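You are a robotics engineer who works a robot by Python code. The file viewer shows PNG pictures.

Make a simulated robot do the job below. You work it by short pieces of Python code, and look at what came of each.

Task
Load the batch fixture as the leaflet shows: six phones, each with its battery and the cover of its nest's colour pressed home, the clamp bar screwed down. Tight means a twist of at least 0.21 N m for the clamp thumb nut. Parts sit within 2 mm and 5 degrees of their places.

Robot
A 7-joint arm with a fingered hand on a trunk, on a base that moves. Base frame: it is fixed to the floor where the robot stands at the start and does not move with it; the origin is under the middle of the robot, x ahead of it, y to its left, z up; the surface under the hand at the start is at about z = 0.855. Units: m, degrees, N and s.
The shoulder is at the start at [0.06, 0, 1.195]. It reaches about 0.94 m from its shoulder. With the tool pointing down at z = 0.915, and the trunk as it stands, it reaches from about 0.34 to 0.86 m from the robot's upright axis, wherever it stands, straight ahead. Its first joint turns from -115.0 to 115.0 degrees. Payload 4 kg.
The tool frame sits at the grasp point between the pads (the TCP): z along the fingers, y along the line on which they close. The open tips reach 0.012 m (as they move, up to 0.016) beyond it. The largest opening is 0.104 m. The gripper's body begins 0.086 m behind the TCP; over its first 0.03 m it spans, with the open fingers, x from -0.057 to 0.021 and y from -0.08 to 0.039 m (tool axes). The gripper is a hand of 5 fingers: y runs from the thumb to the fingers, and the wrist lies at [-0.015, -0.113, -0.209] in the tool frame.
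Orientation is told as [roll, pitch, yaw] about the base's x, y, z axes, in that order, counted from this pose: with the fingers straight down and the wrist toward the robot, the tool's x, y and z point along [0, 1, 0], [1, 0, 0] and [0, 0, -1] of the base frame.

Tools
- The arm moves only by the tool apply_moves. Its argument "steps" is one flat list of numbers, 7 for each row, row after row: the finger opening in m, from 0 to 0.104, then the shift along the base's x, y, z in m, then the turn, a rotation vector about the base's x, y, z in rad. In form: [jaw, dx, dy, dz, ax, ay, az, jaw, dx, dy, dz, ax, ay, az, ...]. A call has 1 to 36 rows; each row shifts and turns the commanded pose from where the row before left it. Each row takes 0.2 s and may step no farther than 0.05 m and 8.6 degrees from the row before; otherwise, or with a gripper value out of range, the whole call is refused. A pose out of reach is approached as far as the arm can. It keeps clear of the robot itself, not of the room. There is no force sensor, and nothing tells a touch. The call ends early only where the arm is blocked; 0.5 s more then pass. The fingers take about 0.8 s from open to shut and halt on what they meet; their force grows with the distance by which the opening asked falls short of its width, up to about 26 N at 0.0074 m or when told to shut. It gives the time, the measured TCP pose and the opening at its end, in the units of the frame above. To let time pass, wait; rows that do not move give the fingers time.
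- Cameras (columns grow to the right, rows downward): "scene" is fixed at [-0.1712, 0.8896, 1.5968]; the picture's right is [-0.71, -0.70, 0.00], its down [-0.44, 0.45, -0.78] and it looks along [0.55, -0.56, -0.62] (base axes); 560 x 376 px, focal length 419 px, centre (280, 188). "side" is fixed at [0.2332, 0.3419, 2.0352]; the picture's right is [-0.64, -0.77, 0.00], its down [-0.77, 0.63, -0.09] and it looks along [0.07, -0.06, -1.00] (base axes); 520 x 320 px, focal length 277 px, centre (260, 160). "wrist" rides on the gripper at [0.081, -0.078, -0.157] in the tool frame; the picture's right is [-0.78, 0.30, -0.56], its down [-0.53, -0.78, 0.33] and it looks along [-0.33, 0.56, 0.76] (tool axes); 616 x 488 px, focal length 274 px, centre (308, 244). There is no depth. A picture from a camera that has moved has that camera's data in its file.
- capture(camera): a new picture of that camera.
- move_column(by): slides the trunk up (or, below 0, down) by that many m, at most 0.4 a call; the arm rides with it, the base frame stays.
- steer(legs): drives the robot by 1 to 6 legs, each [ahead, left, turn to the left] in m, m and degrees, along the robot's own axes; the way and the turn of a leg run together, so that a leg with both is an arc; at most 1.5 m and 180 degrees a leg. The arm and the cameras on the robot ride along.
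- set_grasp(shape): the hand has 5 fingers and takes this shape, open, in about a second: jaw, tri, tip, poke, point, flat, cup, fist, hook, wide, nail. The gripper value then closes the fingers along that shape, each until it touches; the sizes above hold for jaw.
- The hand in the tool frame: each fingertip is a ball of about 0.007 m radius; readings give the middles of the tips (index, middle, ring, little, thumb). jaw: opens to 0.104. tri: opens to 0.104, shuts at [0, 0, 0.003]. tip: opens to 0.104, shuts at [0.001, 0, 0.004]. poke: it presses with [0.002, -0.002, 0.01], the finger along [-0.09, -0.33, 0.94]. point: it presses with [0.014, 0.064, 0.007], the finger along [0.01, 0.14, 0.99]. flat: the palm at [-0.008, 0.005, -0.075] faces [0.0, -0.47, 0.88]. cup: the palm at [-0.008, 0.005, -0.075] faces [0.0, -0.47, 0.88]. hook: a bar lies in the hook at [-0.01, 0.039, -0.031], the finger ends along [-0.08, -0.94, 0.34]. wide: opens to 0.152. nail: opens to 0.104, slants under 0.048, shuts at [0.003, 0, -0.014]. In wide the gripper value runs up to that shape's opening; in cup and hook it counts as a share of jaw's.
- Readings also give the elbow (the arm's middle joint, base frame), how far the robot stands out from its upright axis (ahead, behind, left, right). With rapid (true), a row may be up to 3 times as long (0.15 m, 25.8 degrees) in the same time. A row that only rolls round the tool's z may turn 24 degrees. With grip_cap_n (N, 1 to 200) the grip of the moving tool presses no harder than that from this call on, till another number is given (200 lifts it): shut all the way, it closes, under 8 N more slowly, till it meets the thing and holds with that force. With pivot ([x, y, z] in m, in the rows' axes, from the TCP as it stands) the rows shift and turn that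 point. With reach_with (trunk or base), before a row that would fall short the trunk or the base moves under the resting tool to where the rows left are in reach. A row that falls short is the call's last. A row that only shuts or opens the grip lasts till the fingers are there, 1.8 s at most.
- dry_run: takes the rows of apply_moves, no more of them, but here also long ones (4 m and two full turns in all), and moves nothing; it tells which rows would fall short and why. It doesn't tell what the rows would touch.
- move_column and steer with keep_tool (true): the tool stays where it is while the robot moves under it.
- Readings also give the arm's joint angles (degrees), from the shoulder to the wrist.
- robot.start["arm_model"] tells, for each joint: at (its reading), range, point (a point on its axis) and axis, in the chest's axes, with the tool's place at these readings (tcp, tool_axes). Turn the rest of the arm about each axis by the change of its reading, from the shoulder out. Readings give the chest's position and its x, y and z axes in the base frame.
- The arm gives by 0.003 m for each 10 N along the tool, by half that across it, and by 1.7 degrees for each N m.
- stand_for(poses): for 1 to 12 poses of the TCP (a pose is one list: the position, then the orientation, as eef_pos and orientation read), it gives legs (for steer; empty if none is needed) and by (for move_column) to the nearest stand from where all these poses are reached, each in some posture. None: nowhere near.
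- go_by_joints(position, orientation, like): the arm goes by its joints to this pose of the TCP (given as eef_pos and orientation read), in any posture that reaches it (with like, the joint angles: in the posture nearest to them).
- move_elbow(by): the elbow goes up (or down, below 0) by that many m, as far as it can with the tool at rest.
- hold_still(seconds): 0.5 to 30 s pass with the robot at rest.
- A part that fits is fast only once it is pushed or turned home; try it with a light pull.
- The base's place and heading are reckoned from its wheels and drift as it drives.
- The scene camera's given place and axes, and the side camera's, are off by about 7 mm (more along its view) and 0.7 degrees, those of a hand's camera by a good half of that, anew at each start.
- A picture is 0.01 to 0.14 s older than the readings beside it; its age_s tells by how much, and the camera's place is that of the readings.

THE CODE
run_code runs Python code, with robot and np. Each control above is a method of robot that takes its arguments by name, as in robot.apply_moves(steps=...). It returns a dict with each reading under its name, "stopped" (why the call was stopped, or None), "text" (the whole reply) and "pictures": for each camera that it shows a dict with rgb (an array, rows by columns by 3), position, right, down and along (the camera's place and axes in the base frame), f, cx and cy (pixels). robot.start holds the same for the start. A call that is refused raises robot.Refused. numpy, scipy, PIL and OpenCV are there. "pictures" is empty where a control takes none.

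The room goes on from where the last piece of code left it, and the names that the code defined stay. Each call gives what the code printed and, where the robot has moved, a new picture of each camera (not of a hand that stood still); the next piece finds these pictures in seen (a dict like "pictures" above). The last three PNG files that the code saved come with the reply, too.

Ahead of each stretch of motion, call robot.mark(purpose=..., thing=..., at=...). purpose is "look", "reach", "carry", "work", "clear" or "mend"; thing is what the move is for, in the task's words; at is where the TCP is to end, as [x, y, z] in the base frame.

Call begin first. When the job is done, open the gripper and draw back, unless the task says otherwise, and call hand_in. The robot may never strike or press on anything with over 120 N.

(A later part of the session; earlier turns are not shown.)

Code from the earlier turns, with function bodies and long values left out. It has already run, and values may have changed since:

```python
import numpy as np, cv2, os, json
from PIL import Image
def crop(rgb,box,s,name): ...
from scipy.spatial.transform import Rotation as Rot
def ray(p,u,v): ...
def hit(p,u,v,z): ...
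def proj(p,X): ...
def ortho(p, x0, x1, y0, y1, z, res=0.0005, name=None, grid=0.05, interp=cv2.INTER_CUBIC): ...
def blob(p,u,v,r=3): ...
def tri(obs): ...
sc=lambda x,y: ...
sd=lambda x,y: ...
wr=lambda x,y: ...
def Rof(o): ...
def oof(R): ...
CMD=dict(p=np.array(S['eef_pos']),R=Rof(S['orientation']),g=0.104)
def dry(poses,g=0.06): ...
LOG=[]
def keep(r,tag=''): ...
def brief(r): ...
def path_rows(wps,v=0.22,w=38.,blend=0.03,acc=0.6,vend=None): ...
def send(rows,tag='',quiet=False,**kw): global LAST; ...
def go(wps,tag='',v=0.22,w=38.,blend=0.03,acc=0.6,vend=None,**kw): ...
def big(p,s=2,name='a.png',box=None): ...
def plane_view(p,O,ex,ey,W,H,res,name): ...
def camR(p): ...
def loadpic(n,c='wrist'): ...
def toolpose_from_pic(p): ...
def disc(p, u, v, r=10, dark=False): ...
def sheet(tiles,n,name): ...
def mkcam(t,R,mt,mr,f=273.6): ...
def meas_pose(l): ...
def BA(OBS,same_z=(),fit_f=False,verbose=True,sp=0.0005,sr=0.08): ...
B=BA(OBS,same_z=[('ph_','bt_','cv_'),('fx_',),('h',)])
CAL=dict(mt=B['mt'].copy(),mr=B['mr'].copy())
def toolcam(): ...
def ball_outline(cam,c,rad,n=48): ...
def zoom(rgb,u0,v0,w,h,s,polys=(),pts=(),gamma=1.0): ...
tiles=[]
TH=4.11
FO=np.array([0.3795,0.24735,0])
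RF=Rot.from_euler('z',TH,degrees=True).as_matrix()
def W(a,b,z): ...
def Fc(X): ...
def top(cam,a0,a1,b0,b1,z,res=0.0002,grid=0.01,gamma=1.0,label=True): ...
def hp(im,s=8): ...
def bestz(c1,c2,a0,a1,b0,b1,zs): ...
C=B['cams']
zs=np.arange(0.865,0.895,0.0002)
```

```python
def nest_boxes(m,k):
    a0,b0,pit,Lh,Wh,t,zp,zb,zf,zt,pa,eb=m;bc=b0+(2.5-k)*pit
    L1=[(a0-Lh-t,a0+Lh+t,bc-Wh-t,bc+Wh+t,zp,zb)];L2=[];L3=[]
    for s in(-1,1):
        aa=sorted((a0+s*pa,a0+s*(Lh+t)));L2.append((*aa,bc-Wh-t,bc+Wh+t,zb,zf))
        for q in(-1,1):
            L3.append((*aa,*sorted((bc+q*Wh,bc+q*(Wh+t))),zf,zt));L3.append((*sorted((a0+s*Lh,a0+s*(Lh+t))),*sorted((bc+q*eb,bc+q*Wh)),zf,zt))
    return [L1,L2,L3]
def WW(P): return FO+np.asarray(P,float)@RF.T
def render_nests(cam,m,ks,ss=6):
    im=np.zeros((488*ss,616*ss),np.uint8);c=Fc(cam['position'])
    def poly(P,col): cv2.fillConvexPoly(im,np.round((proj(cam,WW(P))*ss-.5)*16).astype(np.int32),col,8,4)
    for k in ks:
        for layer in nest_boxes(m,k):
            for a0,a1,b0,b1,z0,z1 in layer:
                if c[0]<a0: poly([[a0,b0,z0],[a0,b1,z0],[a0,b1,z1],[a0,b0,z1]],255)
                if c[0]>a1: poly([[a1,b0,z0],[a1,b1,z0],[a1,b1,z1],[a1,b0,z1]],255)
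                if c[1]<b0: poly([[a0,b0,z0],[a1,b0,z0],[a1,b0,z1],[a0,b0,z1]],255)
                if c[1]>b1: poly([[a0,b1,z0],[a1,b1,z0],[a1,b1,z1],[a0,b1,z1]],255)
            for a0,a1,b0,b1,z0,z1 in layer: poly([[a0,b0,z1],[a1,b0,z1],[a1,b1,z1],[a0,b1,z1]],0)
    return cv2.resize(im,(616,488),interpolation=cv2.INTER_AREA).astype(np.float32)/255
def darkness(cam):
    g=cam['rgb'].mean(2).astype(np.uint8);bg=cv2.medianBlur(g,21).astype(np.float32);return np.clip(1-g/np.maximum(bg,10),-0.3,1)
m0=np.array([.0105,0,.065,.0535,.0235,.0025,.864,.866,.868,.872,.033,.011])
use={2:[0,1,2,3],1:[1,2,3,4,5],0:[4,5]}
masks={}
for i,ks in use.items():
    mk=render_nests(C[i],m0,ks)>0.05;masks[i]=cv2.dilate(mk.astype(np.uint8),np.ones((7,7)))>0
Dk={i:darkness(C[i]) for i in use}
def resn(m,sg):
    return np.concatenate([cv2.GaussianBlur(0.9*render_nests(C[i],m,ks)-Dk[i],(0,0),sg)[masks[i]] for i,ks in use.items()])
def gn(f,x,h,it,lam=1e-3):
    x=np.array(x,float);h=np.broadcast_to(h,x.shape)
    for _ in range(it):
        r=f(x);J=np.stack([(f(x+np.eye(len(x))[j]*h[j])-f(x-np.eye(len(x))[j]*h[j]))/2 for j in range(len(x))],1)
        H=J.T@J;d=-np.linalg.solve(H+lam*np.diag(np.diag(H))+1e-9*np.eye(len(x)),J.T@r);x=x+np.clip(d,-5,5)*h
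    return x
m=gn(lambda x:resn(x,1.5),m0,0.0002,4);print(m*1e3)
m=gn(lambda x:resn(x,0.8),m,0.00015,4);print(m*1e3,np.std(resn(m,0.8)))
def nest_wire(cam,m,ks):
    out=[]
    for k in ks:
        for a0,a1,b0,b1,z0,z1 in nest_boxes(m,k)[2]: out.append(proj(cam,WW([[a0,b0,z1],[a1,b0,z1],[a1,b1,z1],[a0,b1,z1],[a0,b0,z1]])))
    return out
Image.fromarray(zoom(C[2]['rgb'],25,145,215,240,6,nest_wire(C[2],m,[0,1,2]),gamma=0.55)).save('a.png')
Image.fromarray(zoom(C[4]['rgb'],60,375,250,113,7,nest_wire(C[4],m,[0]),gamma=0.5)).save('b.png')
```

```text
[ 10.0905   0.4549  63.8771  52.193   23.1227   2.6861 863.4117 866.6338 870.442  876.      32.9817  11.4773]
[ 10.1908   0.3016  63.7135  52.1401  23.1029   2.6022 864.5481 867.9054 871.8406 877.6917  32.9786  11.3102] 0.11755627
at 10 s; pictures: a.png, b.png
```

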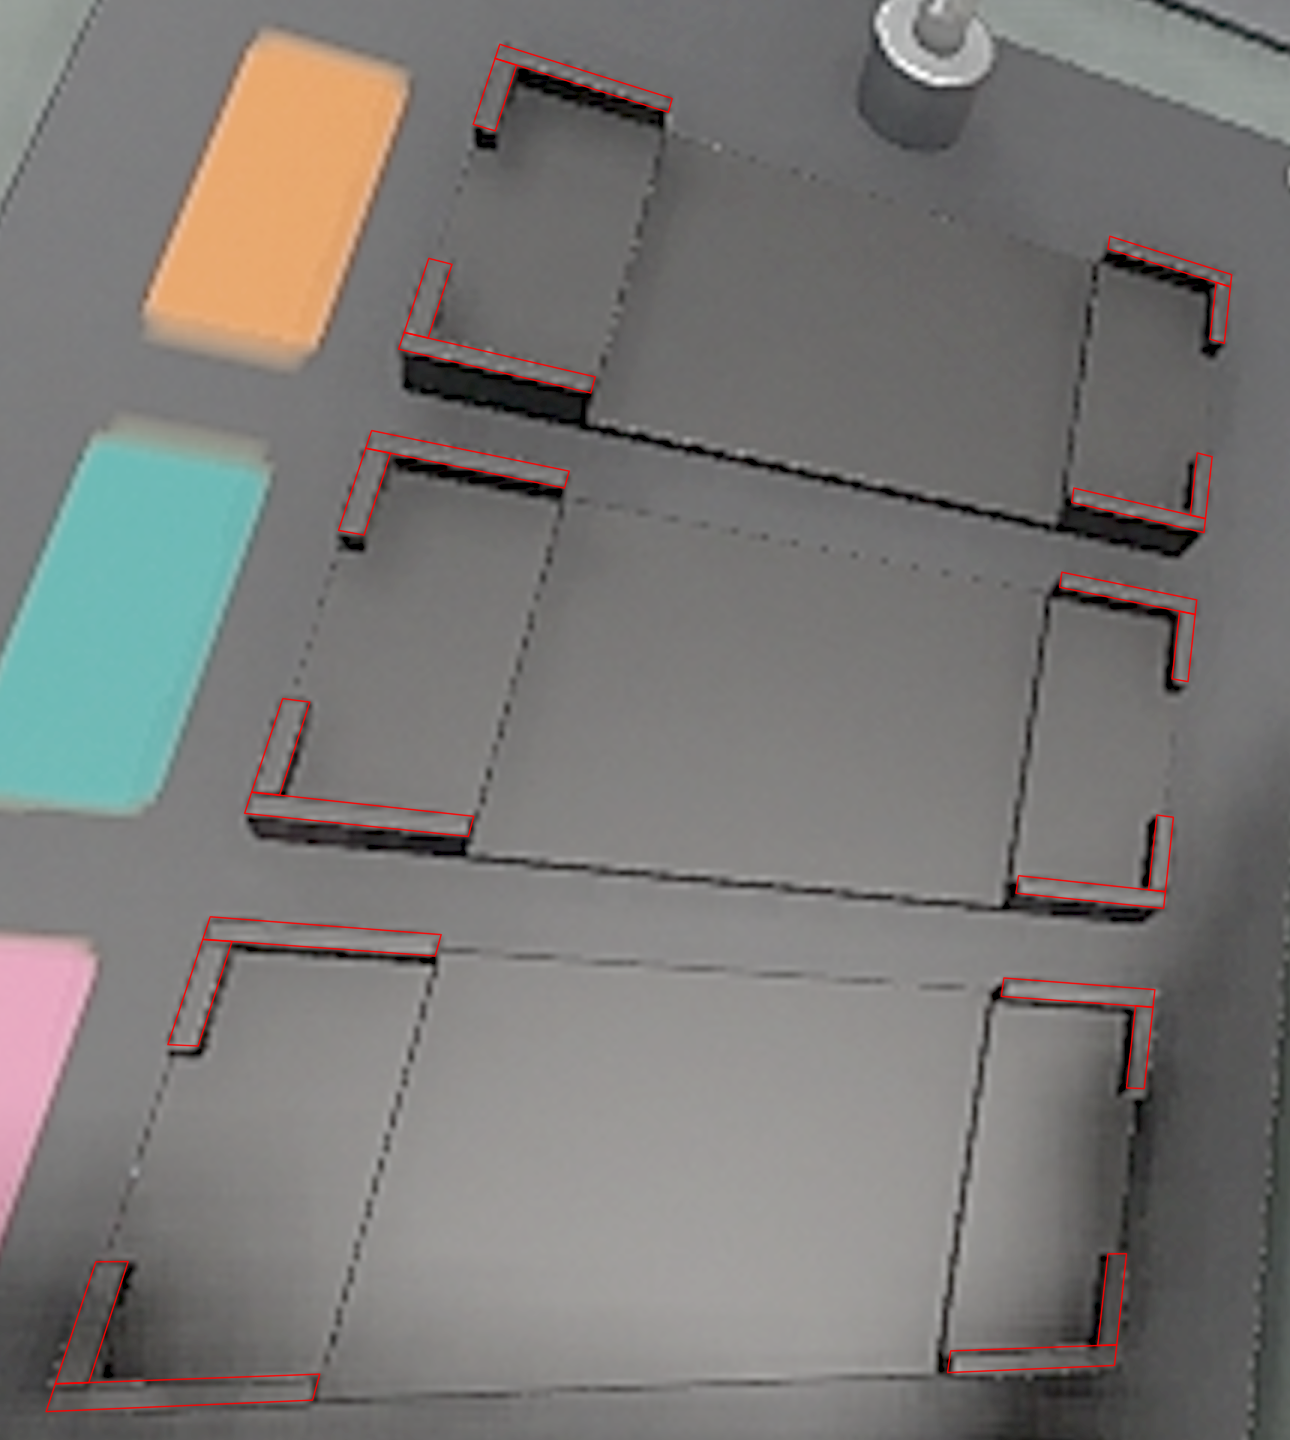

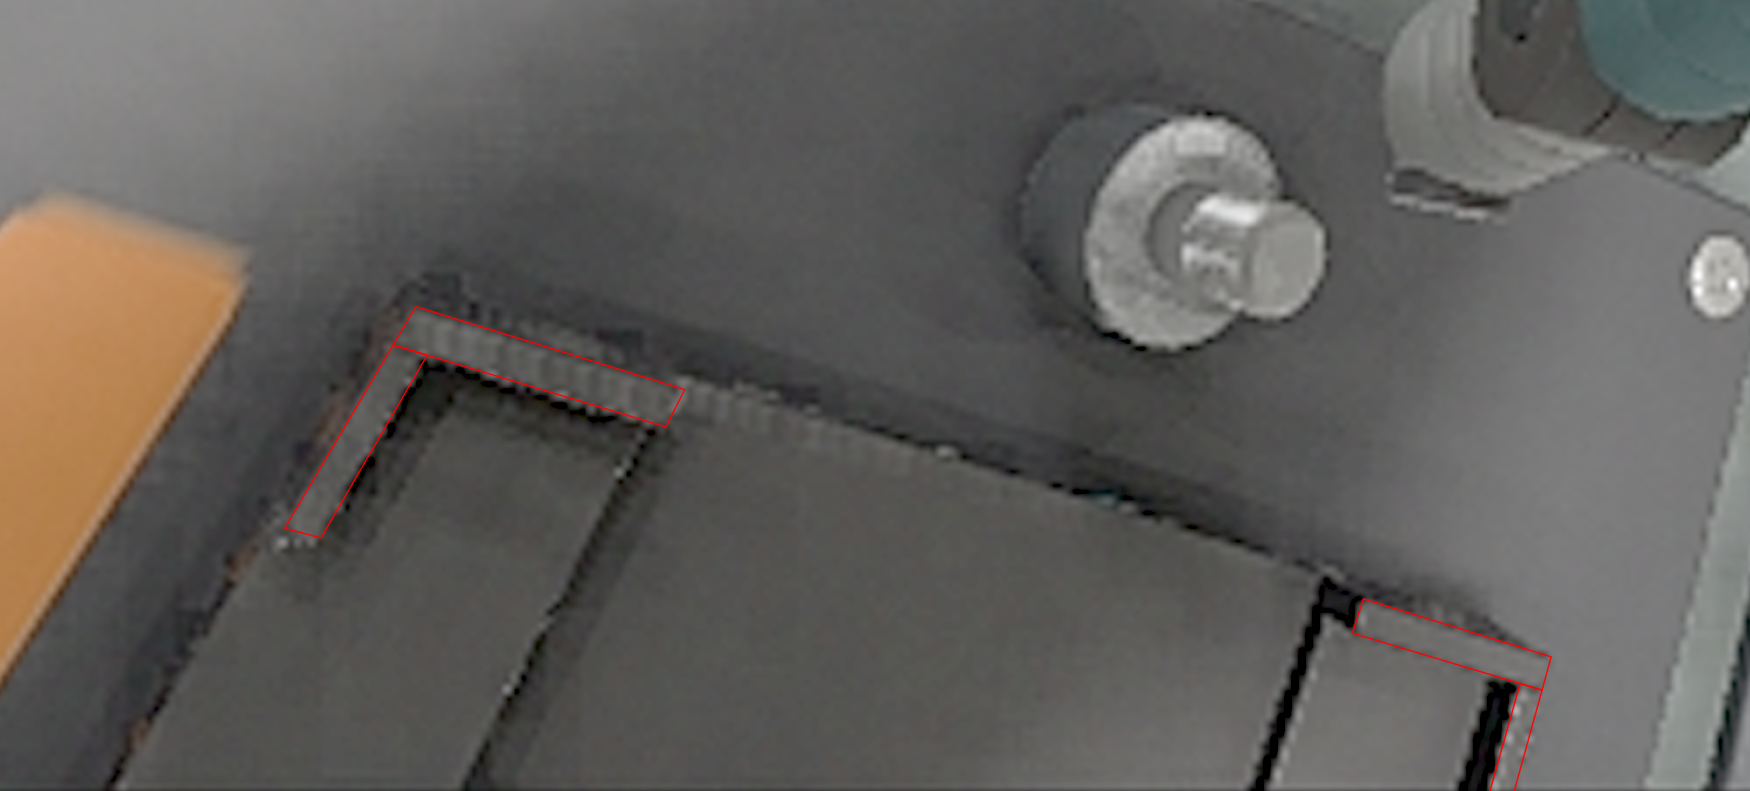

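```python
NM=m.copy()
Image.fromarray(np.hstack([top(C[4],-0.075,0.045,0.265,0.335,0.878,0.0001,0.005,0.8),top(C[2],-0.075,0.045,0.265,0.335,0.878,0.0001,0.005,0.8)])).save('a.png')
print(Fc(C[4]['position']),Fc(C[2]['position']))
for reg in [(-0.062,-0.048,0.285,0.318),(-0.046,-0.028,0.29,0.315),(0.021,0.032,0.285,0.316)]:
    print(reg,bestz(C[2],C[4],*reg,np.arange(0.874,0.882,0.0001)))
```

```text
[-0.0666  0.2059  1.0802] [-0.0104  0.0157  1.1312]
(-0.062, -0.048, 0.285, 0.318) (np.float64(0.8784), 0.64)
(-0.046, -0.028, 0.29, 0.315) (np.float64(0.8776), 0.67)
(0.021, 0.032, 0.285, 0.316) (np.float64(0.8788), 0.84)
at 10 s; pictures: a.png
```

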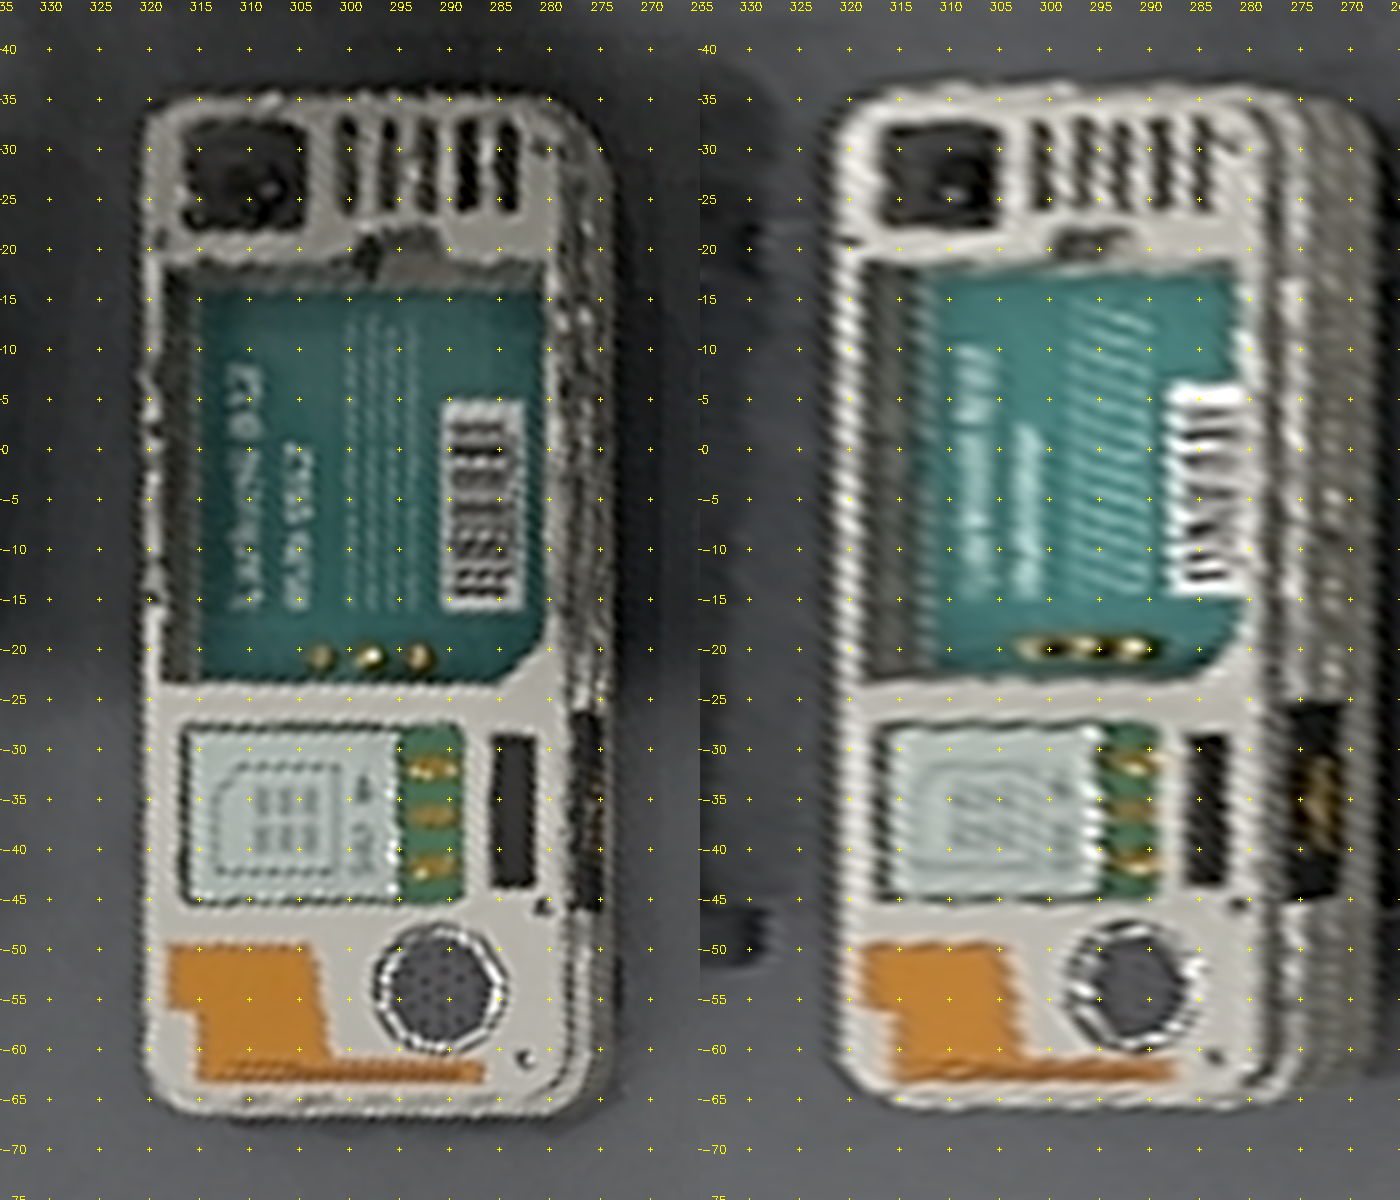

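```python
def Tm(a,b,z,yaw=0,rx=0,ry=0):
    # pose in the fixture frame (deg) -> world (t,R)
    return W(a,b,z),RF@Rot.from_euler('xyz',[rx,ry,yaw],degrees=True).as_matrix()
def rect(cam,t,R,X):
    uv=proj(cam,t+X@R.T).astype(np.float32)
    return cv2.remap(cam['rgb'],uv[...,0]-.5,uv[...,1]-.5,cv2.INTER_CUBIC,borderMode=cv2.BORDER_REPLICATE).astype(np.float32),uv
def feat(im,mask,s1,s2):
    g=np.log(np.clip(im,0,255)+25);mk=mask.astype(np.float32)[...,None]
    bl=lambda x,s:cv2.GaussianBlur(x*mk,(0,0),s)/(cv2.GaussianBlur(mk,(0,0),s)[...,None]+1e-4)
    return bl(g,s1)-bl(g,s2)
def gridX(a0,a1,b0,b1,z=0,res=0.0004):
    A,Bb=np.meshgrid(np.arange(a1,a0,-res),np.arange(b1,b0,-res),indexing='ij');return np.stack([A,Bb,np.full_like(A,z)],-1)
def make_tpl(cam,pose,layers):
    t,R=Tm(*pose);return [dict(X=X,mask=mk,im=rect(cam,t,R,X)[0]) for X,mk in layers]
def fit_tpl(cams,tpl,pose,free=(0,1,3),occ=None,sig=(4,1.8),prior=None,ret=False):
    if isinstance(cams,dict):cams=[cams];occ=[occ]
    if occ is None: occ=[None]*len(cams)
    pose=np.array(list(pose)+[0]*(6-len(pose)),float);free=list(free);h=np.array([1e-4,1e-4,1e-4,.1,.2,.1])[free];p0=pose.copy()
    for s1 in sig:
        t,R=Tm(*pose);jobs=[]
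        for cam,oc in zip(cams,occ):
            for L in tpl:
                uv=proj(cam,t+L['X']@R.T);mk=L['mask']&(uv[...,0]>2)&(uv[...,0]<614)&(uv[...,1]>2)&(uv[...,1]<486)
                if oc is not None: mk=mk&~oc[np.clip(uv[...,1],0,487).astype(int),np.clip(uv[...,0],0,615).astype(int)]
                if mk.sum()>50: jobs.append((cam,L,mk,feat(L['im'],mk,s1,12)))
        def f(x):
            q=pose.copy();q[free]=x;t,R=Tm(*q);out=[]
            for cam,L,mk,F in jobs:
                G=feat(rect(cam,t,R,L['X'])[0],mk,s1,12);g=G[mk];ff=F[mk];out.append((g*(ff.std()/g.std())-ff).ravel())
            return np.concatenate(out)
        x=pose[free]
        for it in range(8):
            r=f(x);J=np.stack([(f(x+np.eye(len(x))[j]*h[j])-r) for j in range(len(x))],1)
            c=2.5*np.median(np.abs(r))+1e-3;w=1/(1+(r/c)**2)
            H=J.T@(J*w[:,None]);d=-np.linalg.solve(H+1e-6*np.eye(len(x)),J.T@(w*r));d=np.clip(d*1.3,-15,15);x=x+d*h
            if np.abs(d).max()<0.08:break
        pose[free]=x
    r=f(x);score=1-r.var()/(2*np.concatenate([F[mk].ravel() for _,_,mk,F in jobs]).var())
    return pose,score
def pp(p): return 'a %.2f b %.2f z %.2f yaw %.2f rx %.2f ry %.2f'%(p[0]*1e3,p[1]*1e3,p[2]*1e3,*p[3:])
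X1=gridX(-0.0495,0.0495,-0.0205,0.0205);mk1=~((X1[...,0]>-0.0075)&(X1[...,0]<0.0335))&~((abs(X1[...,0])>0.046)&(abs(X1[...,1])>0.017))
X2=gridX(-0.003,0.030,-0.013,0.016,-0.0053);mk2=np.ones(X2.shape[:2],bool)
PH=make_tpl(C[4],(-0.0149,0.2994,0.8785,0),[(X1,mk1),(X2,mk2)])
PHD=PH[:1]
def handmask(cam):
    # coarse outline of the open hand in the wrist picture
    m_=np.zeros((488,616),np.uint8);cv2.fillPoly(m_,[np.array([[302,235],[315,208],[385,186],[420,190],[616,305],[616,488],[485,488],[410,360],[310,402],[258,410],[254,370],[305,340],[325,295],[365,270],[335,262]])],1);return m_>0
HM=handmask(None)
print(pp(fit_tpl(C[2],PHD,(-0.0149,0.2994,0.8785,0),free=range(6))[0]))
PHONES=[]
for g,cs in [((-0.015,0.2995,0),[4,2]),((-0.0075,0.373,-4.5),[4,2]),((-0.015,0.449,0),[4,2]),((0.1055,0.306,0),[2]),((0.117,0.3685,0),[2]),((0.114,0.4475,0),[2])]:
    p,s=fit_tpl([C[i] for i in cs],PHD,(g[0],g[1],0.8785,g[2]),occ=[HM]*len(cs),sig=(7,4,2));PHONES.append(p);print(pp(p),s)
Image.fromarray(np.hstack([top(C[1],0.105,0.175,0.07,0.19,0.874,0.00012,0.005),top(C[2],0.105,0.175,-0.07,0.0,0.874,0.00012,0.005)])).save('a.png')
```

```text
a -14.54 b 299.27 z 878.78 yaw 0.33 rx -0.24 ry 0.24
a -14.90 b 299.40 z 878.50 yaw -0.00 rx 0.00 ry 0.00 0.9584057
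a -7.54 b 376.74 z 878.50 yaw -5.32 rx 0.00 ry 0.00 0.9246139
a -14.87 b 448.88 z 878.50 yaw 0.02 rx 0.00 ry 0.00 0.8967011
a 106.96 b 307.80 z 878.50 yaw 0.00 rx 0.00 ry 0.00 0.9016308
a 118.27 b 369.26 z 878.50 yaw -0.62 rx 0.00 ry 0.00 0.8659513
a 115.23 b 448.88 z 878.50 yaw 0.00 rx 0.00 ry 0.00 0.82732254
at 10 s; pictures: a.png
```

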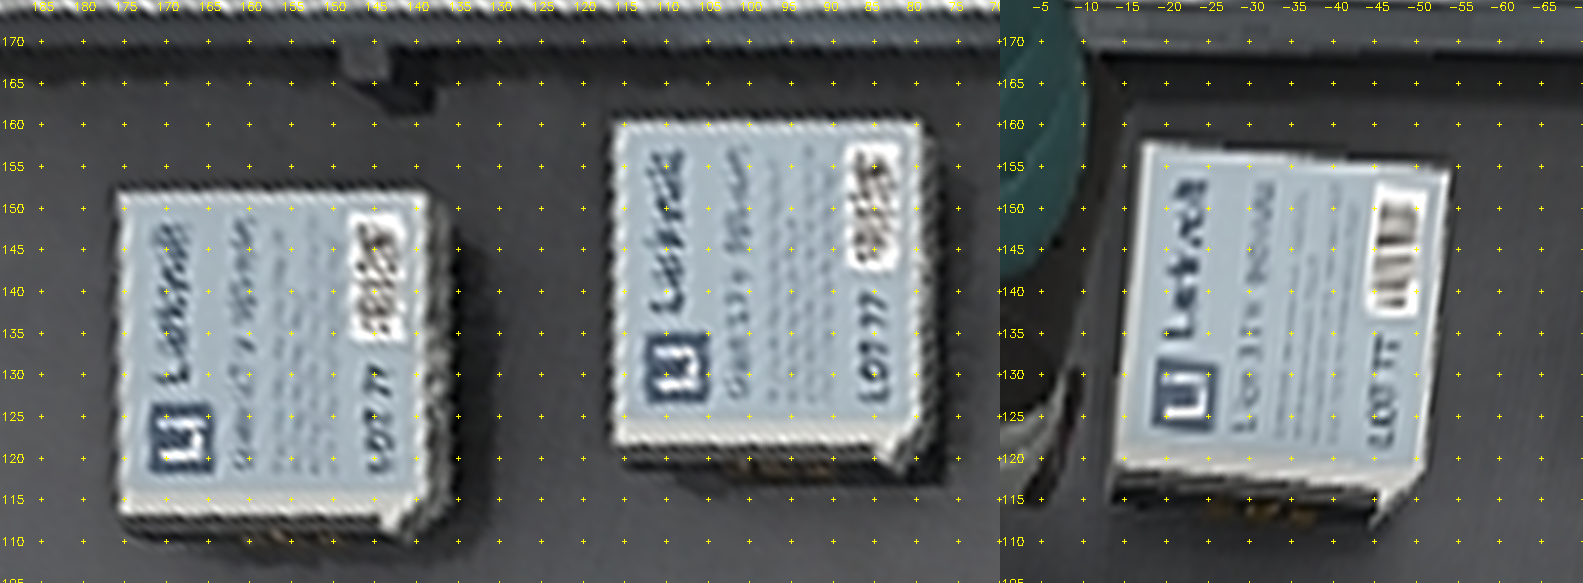

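```python
YAW=90+TH
def cam_of(i):
    t,R=meas_pose(LOG[i]);c=mkcam(t,R,CAL['mt'],CAL['mr']);c['rgb']=LOG[i]['pic']['rgb'];c['t']=t;c['R']=R;return c
def state(i=-1):
    l=LOG[i];t,R=meas_pose(l);print('  tcp(F) mm',(Fc(t)*1e3).round(2),'ori',(oof(R)-[0,0,YAW]).round(2),'meas-cmd(F)',(((t-l['cmd_p'])@RF)*1e3).round(2),'w',l['w'],'tips',(l['tips'][[0,1,4]]*1e3).round(1).tolist())
p=PHONES[0];g=W(p[0],p[1],0.877)+[0.0005,0,0.0007]
robot.mark(purpose='reach',thing='phone 1',at=list(g))
r=go([(g+[0,0,0.022],YAW+p[3],0.060),(g,YAW+p[3],0.060)],'at phone1',v=0.08,blend=0.012,acc=0.25);state()
c=cam_of(-1)
def tipsmask(i,rad=0.0095):
    # hand and fingers in the picture, from the fingertip readings
    l=LOG[i];c=toolcam();m_=np.zeros((488,616),np.uint8)
    cv2.fillPoly(m_,[np.array([[370,200],[385,186],[420,190],[616,305],[616,488],[485,488],[410,360],[320,385],[308,345],[320,295],[365,262]])],1)
    for j in range(5):
        o=ball_outline(c,l['tips'][j],rad);root=np.array([[325,325],[325,385],[345,300],[350,375]]) if j==4 else np.array([[325,220],[345,200],[385,195],[380,262]])
        cv2.fillConvexPoly(m_,cv2.convexHull(np.vstack([o,root]).astype(np.int32)),1)
    return m_>0
q,s=fit_tpl(c,PHD,p,free=(0,1,2,3),occ=tipsmask(-1));print(pp(q),s)
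Image.fromarray(zoom(c['rgb'],140,170,260,230,5,gamma=0.8)).save('a.png')
```

```text
# 6 at phone1 t 11.5 pos [0.344, 0.5457, 0.877] ori [0.2, -0.1, 94.2] w 0.0582 stopped None | cmd [0.3437 0.5449 0.8777] [ 0.    0.   94.11] q [-19.5, 59.9, 34.9, 103.4, 50.0, 2.8, -110.4]
  tcp(F) mm [-14.65 299.81 876.4 ] ori [ 0.16 -0.03  0.11] meas-cmd(F) [-0.25  0.44 -1.3 ] w 0.0582 tips [[7.8, 36.9, 4.2], [-9.7, 36.7, 3.7], [-1.1, -37.0, 2.9]]
a -14.34 b 299.64 z 877.37 yaw -0.04 rx 0.00 ry 0.00 0.96094215
at 12 s; pictures: scene, wrist, side, a.png
```

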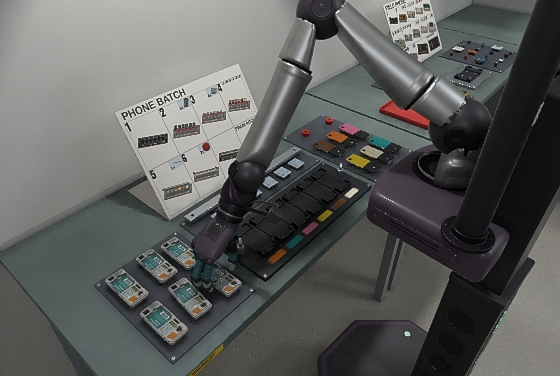

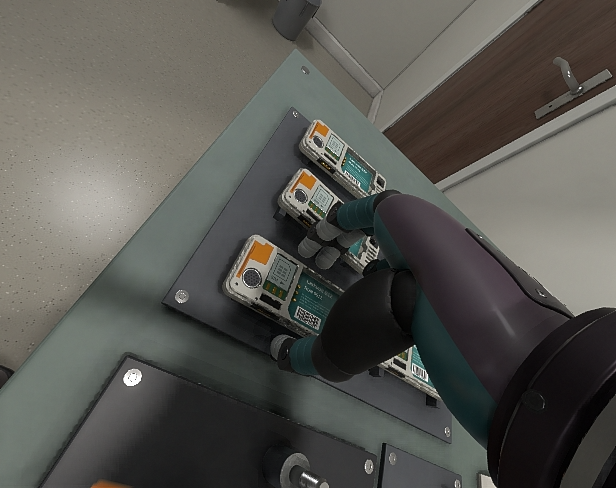

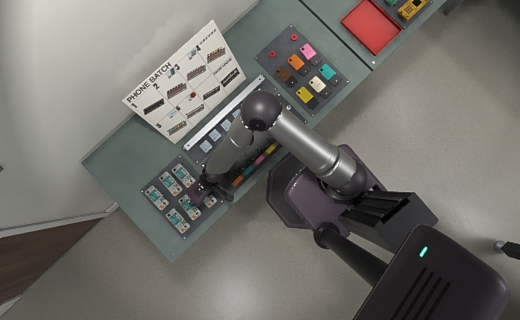

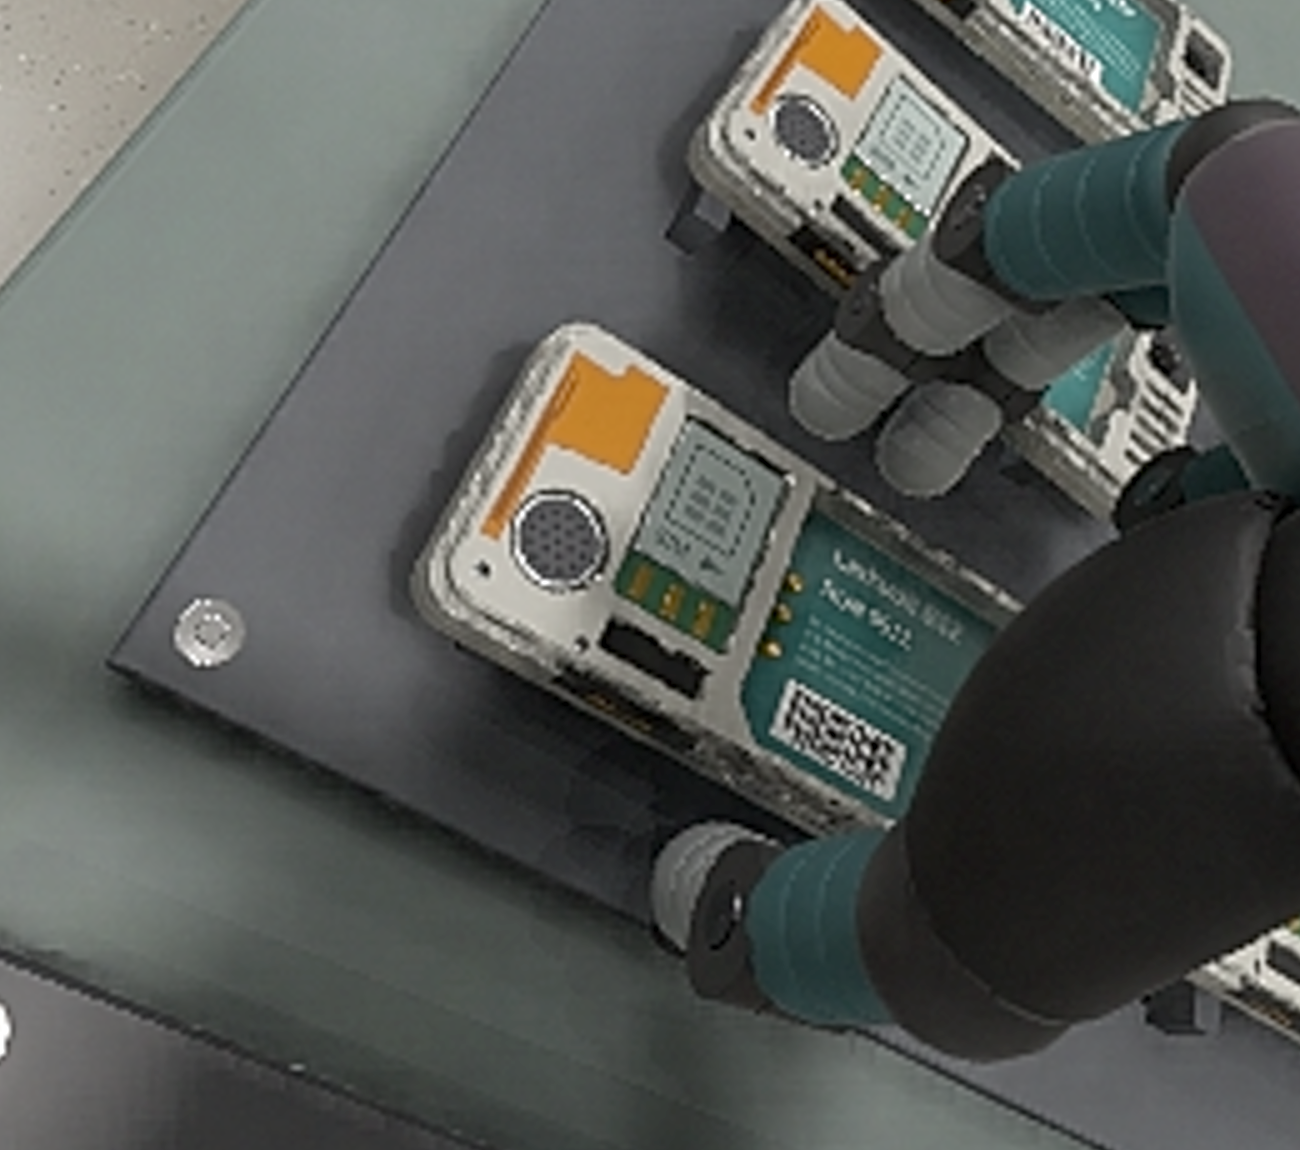

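```python
def grip(g,tag='grip',cap=None,n=1):
    kw={} if cap is None else dict(grip_cap_n=cap)
    r=send([[g,0,0,0,0,0,0]]*n,tag,**kw);state();return r
def inhand(i,tpl,guess_tool,free=range(6),sig=(5,3,1.8),occ=None):
    """pose of a part as seen in view i; guess given in the fixture frame"""
    c=cam_of(i);q,s=fit_tpl(c,tpl,guess_tool,free=free,occ=tipsmask(i) if occ is None else occ,sig=sig)
    t,R=Tm(*q);return q,s,(c['R'].T@(t-c['t']),c['R'].T@R)
# sharper template from this close view, merged pose from the earlier ones
r=grip(0.0,cap=12)
q,s,rel=inhand(-1,PH,PHONES[0]);print(pp(q),s,rel[0]*1e3)
q,s,rel=inhand(-2,PH,PHONES[0]);print('before',pp(q),s,rel[0]*1e3)
Image.fromarray(zoom(LOG[-1]['pic']['rgb'],140,170,260,230,5,gamma=0.8)).save('a.png')
crop(robot.capture(camera='scene')['pictures']['scene']['rgb'],(170,220,270,310),10,'b.png')
```

```text
# 7 grip t 13.0 pos [0.344, 0.5456, 0.8773] ori [0.3, -0.1, 94.2] w 0.0396 stopped None | cmd [0.3437 0.5449 0.8777] [ 0.    0.   94.11] q [-19.5, 59.8, 34.9, 103.5, 50.0, 2.8, -110.4]
  tcp(F) mm [-14.67 299.68 876.7 ] ori [ 0.21 -0.04  0.11] meas-cmd(F) [-0.27  0.32 -1.  ] w 0.0396 tips [[7.8, 25.9, 3.8], [-8.6, 25.7, 3.7], [0.1, -26.8, 3.4]]
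a -14.26 b 298.74 z 877.22 yaw -0.30 rx 0.13 ry -0.27 0.96372515 [-0.4158 -0.9364 -0.5198]
before a -14.29 b 299.71 z 877.29 yaw -0.04 rx 0.16 ry -0.13 0.9567473 [-0.3563 -0.1025 -0.894 ]
at 13 s; pictures: scene, wrist, side, a.png, b.png
```

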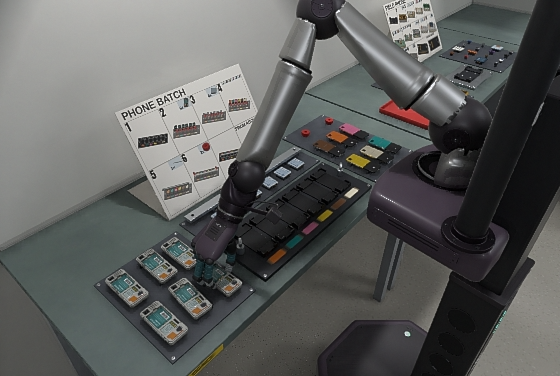

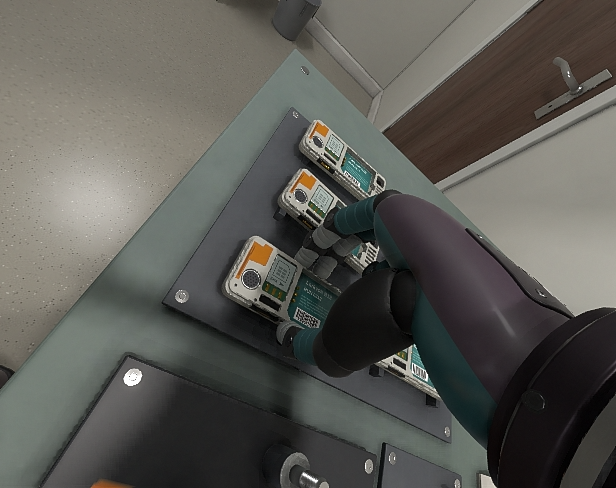

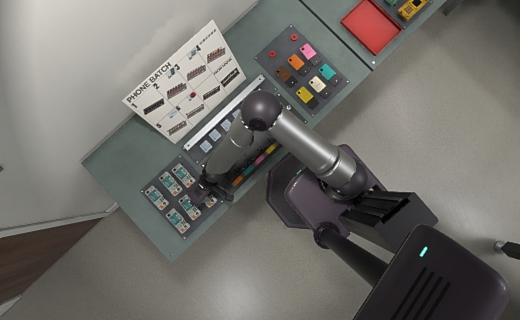

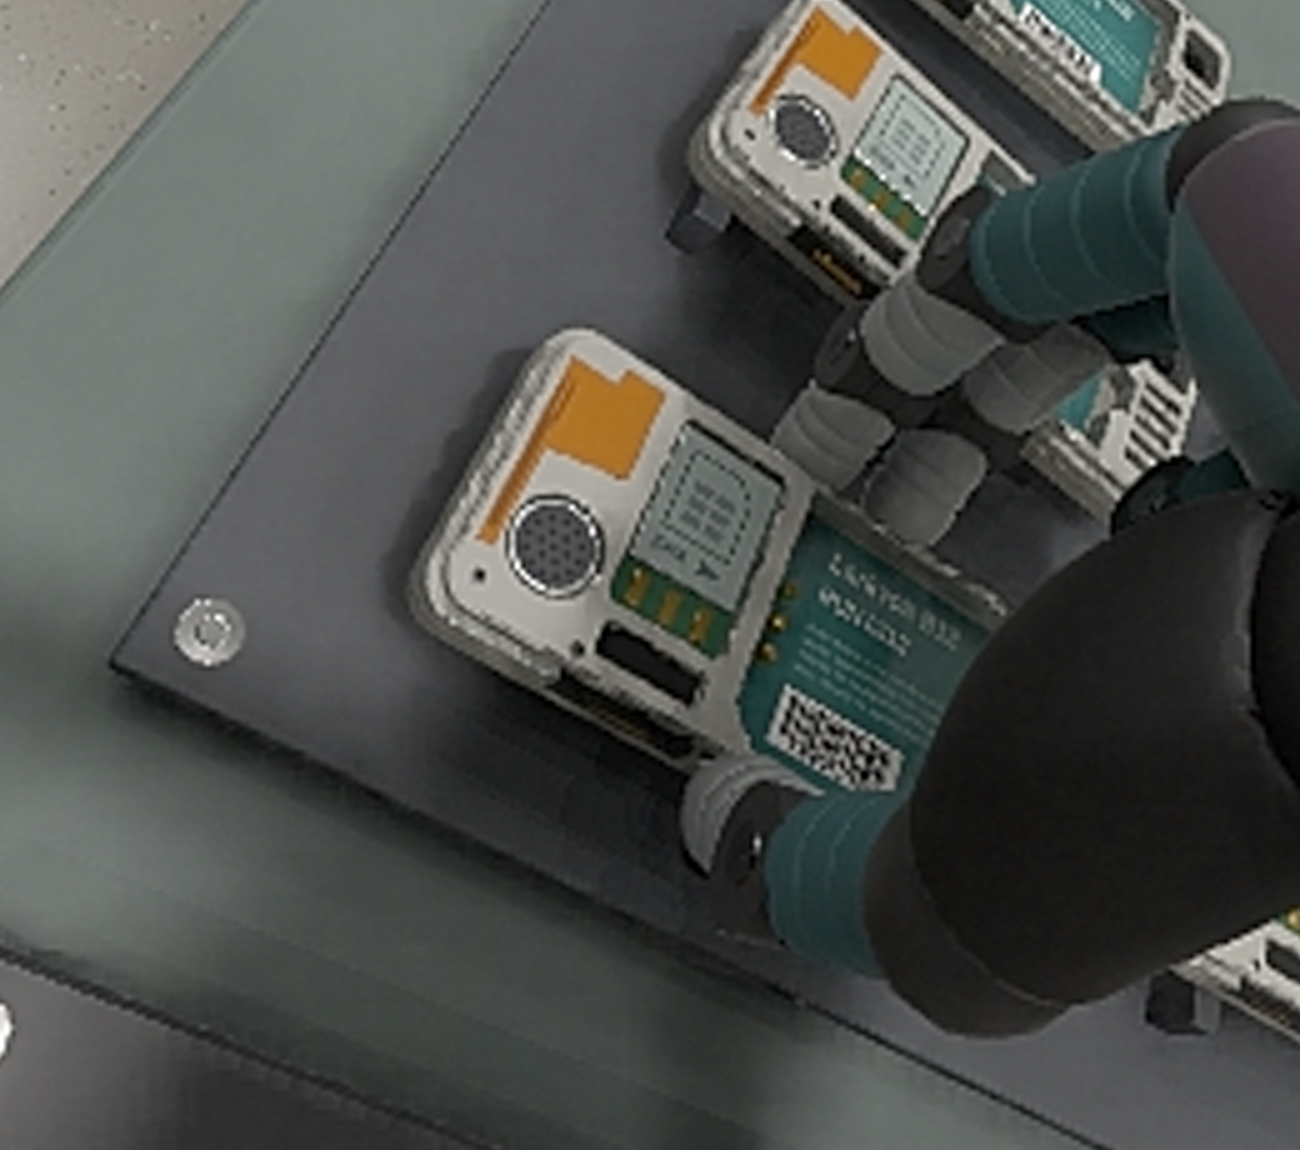

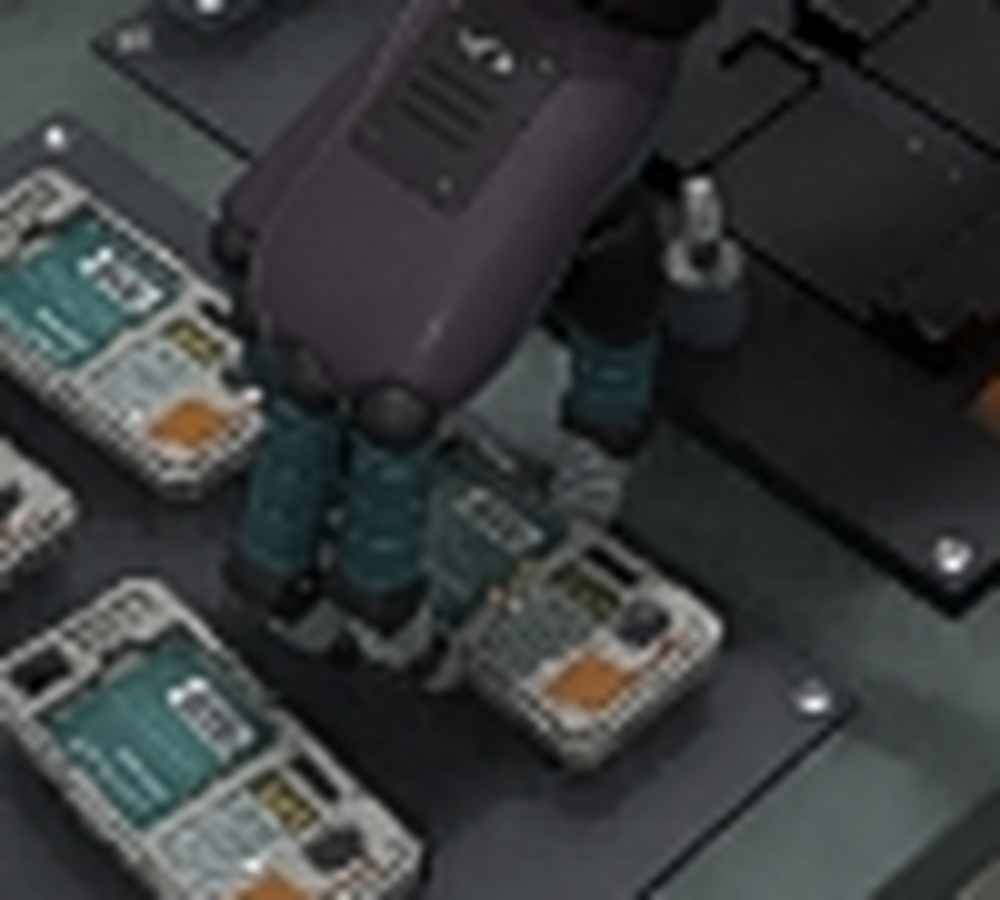

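```python
def rrect(L,Wd,r,z,n=6):
    P=[]
    for sx,sy,a0 in((1,1,0),(-1,1,90),(-1,-1,180),(1,-1,270)):
        for a in np.radians(np.linspace(a0,a0+90,n)):P.append([sx*(L/2-r)+r*np.cos(a),sy*(Wd/2-r)+r*np.sin(a),z])
    return np.array(P+P[:1])
tiles=[]
for i in(-2,-1):
    c=cam_of(i);q,s,rel=inhand(i,PH,PHONES[0]);t,R=Tm(*q)
    polys=[ball_outline(toolcam(),tp,0.0065) for tp in LOG[i]['tips'][[0,1,4]]]
    tiles.append(zoom(c['rgb'],260,215,90,160,9,polys+[proj(c,t+rrect(.1,.042,.005,0)@R.T)],gamma=0.6))
sheet(tiles,2,'a.png')
```

```text
at 13 s; pictures: a.png
```

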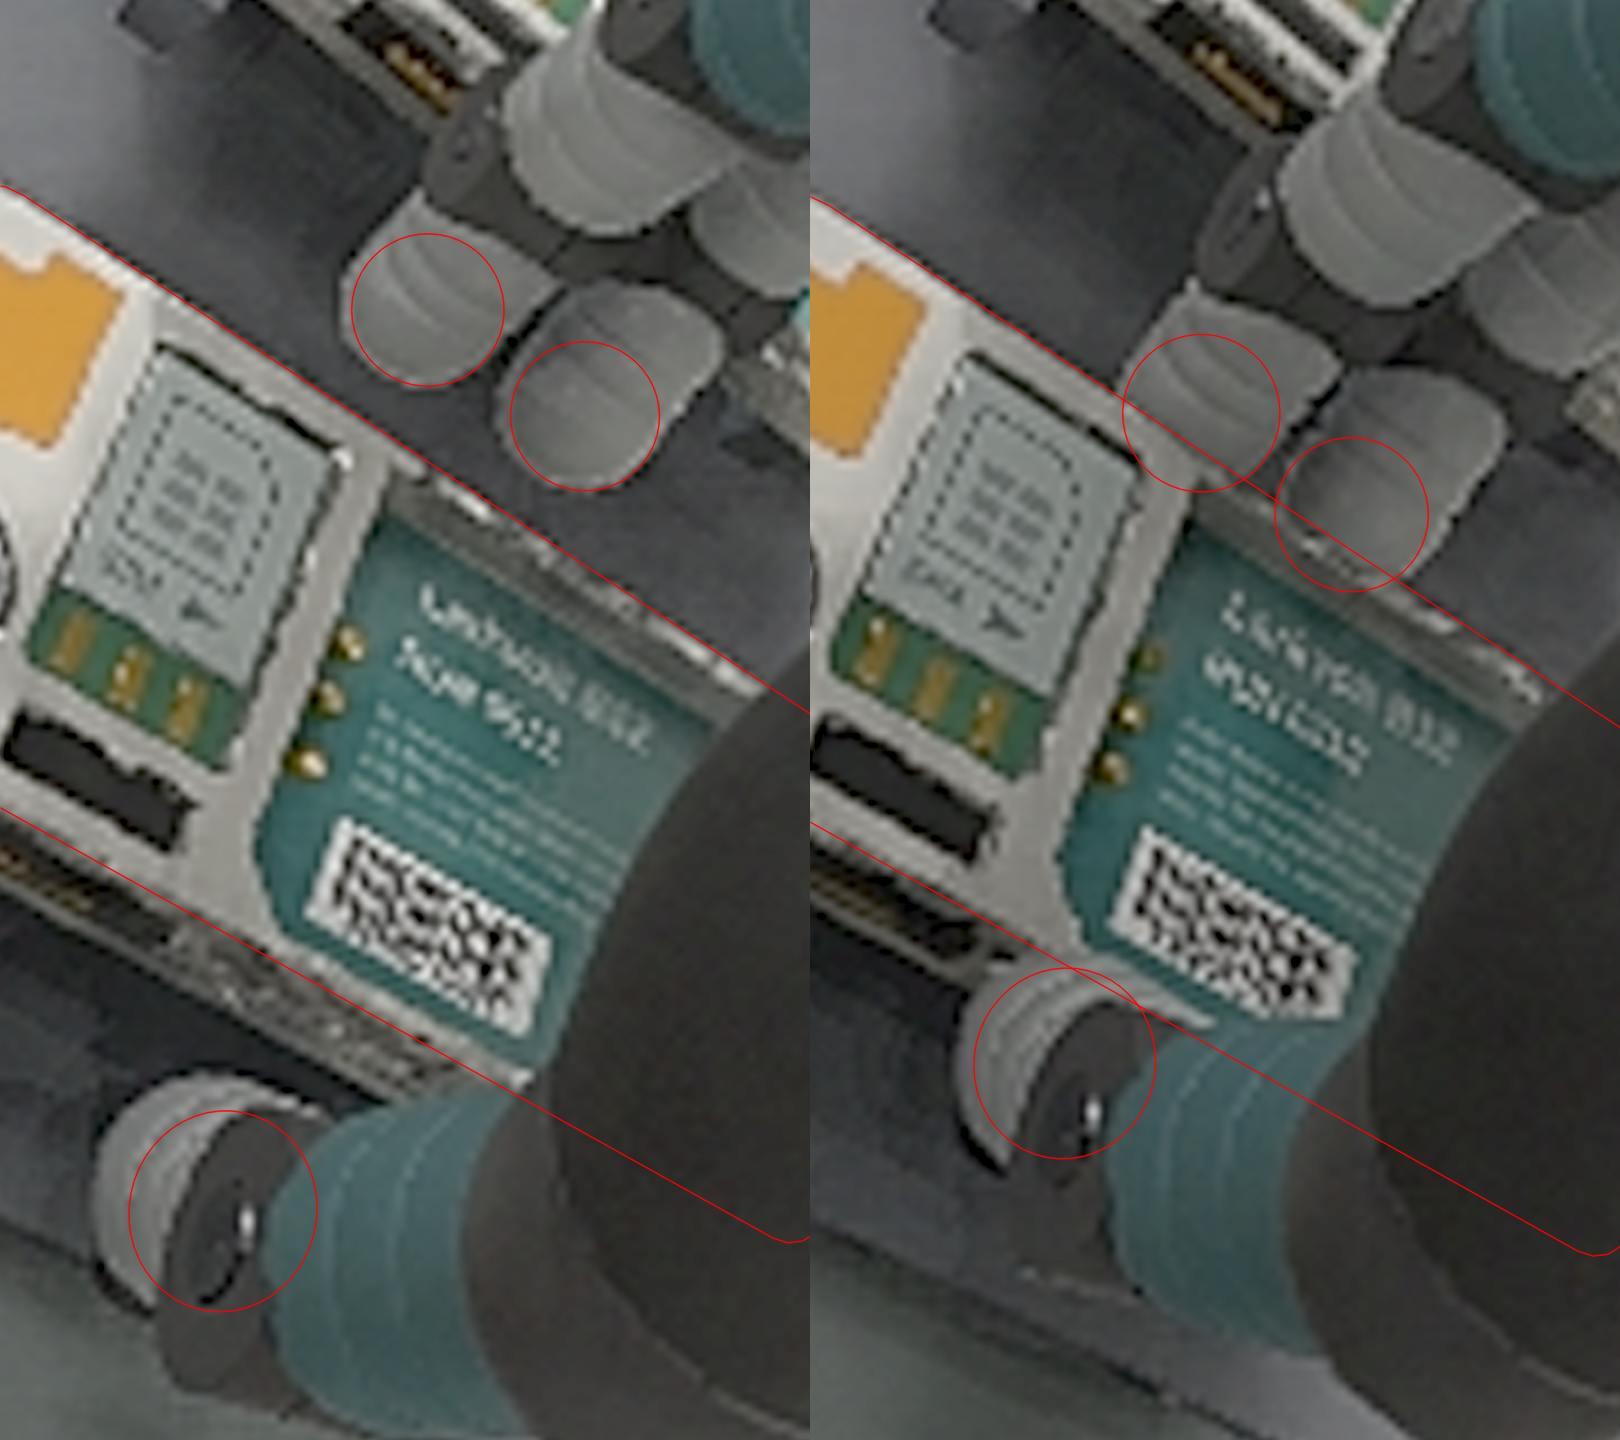

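```python
NEST=[np.array([0.0101,0.0002+(2.5-k)*0.06378]) for k in range(6)]
robot.mark(purpose='carry',thing='phone 1',at=list(W(*NEST[0],0.884)))
r=go([(CMD['p']+[0,0,0.025],CMD['R'],0.0),(W(-0.010,0.285,0.925),YAW,0.0)],'lift1',v=0.10,blend=0.015,acc=0.3);state()
def guess_from_rel(i,rel):
    c=cam_of(i);t=c['t']+c['R']@rel[0];R=RF.T@c['R']@rel[1];e=Rot.from_matrix(R).as_euler('xyz',degrees=True);return np.r_[Fc(t),e[2],e[0],e[1]]
q,s,REL=inhand(7,PH,PHONES[0])
q,s,rel=inhand(-1,PH,guess_from_rel(-1,REL));print(pp(q),s,rel[0]*1e3)
Image.fromarray(zoom(LOG[-1]['pic']['rgb'],140,170,260,230,5,gamma=0.8)).save('a.png')
```

```text
# 8 lift1 t 14.5 pos [0.3483, 0.5305, 0.9246] ori [0.2, -0.2, 94.2] w 0.0396 stopped None | cmd [0.3491 0.5309 0.925 ] [ 0.    0.   94.11] q [-21.2, 49.7, 30.0, 106.8, 53.8, 9.9, -108.7]
  tcp(F) mm [-10.43 284.3  925.21] ori [ 0.12 -0.13  0.11] meas-cmd(F) [-0.43 -0.7   0.21] w 0.0396 tips [[9.3, 26.3, 4.2], [-8.6, 25.7, 3.7], [0.6, -28.1, 3.3]]
a -10.31 b 282.96 z 925.41 yaw 0.08 rx -0.41 ry -0.90 0.96066296 [-0.1151 -1.3407 -0.2048]
at 15 s; pictures: scene, wrist, side, a.png
```

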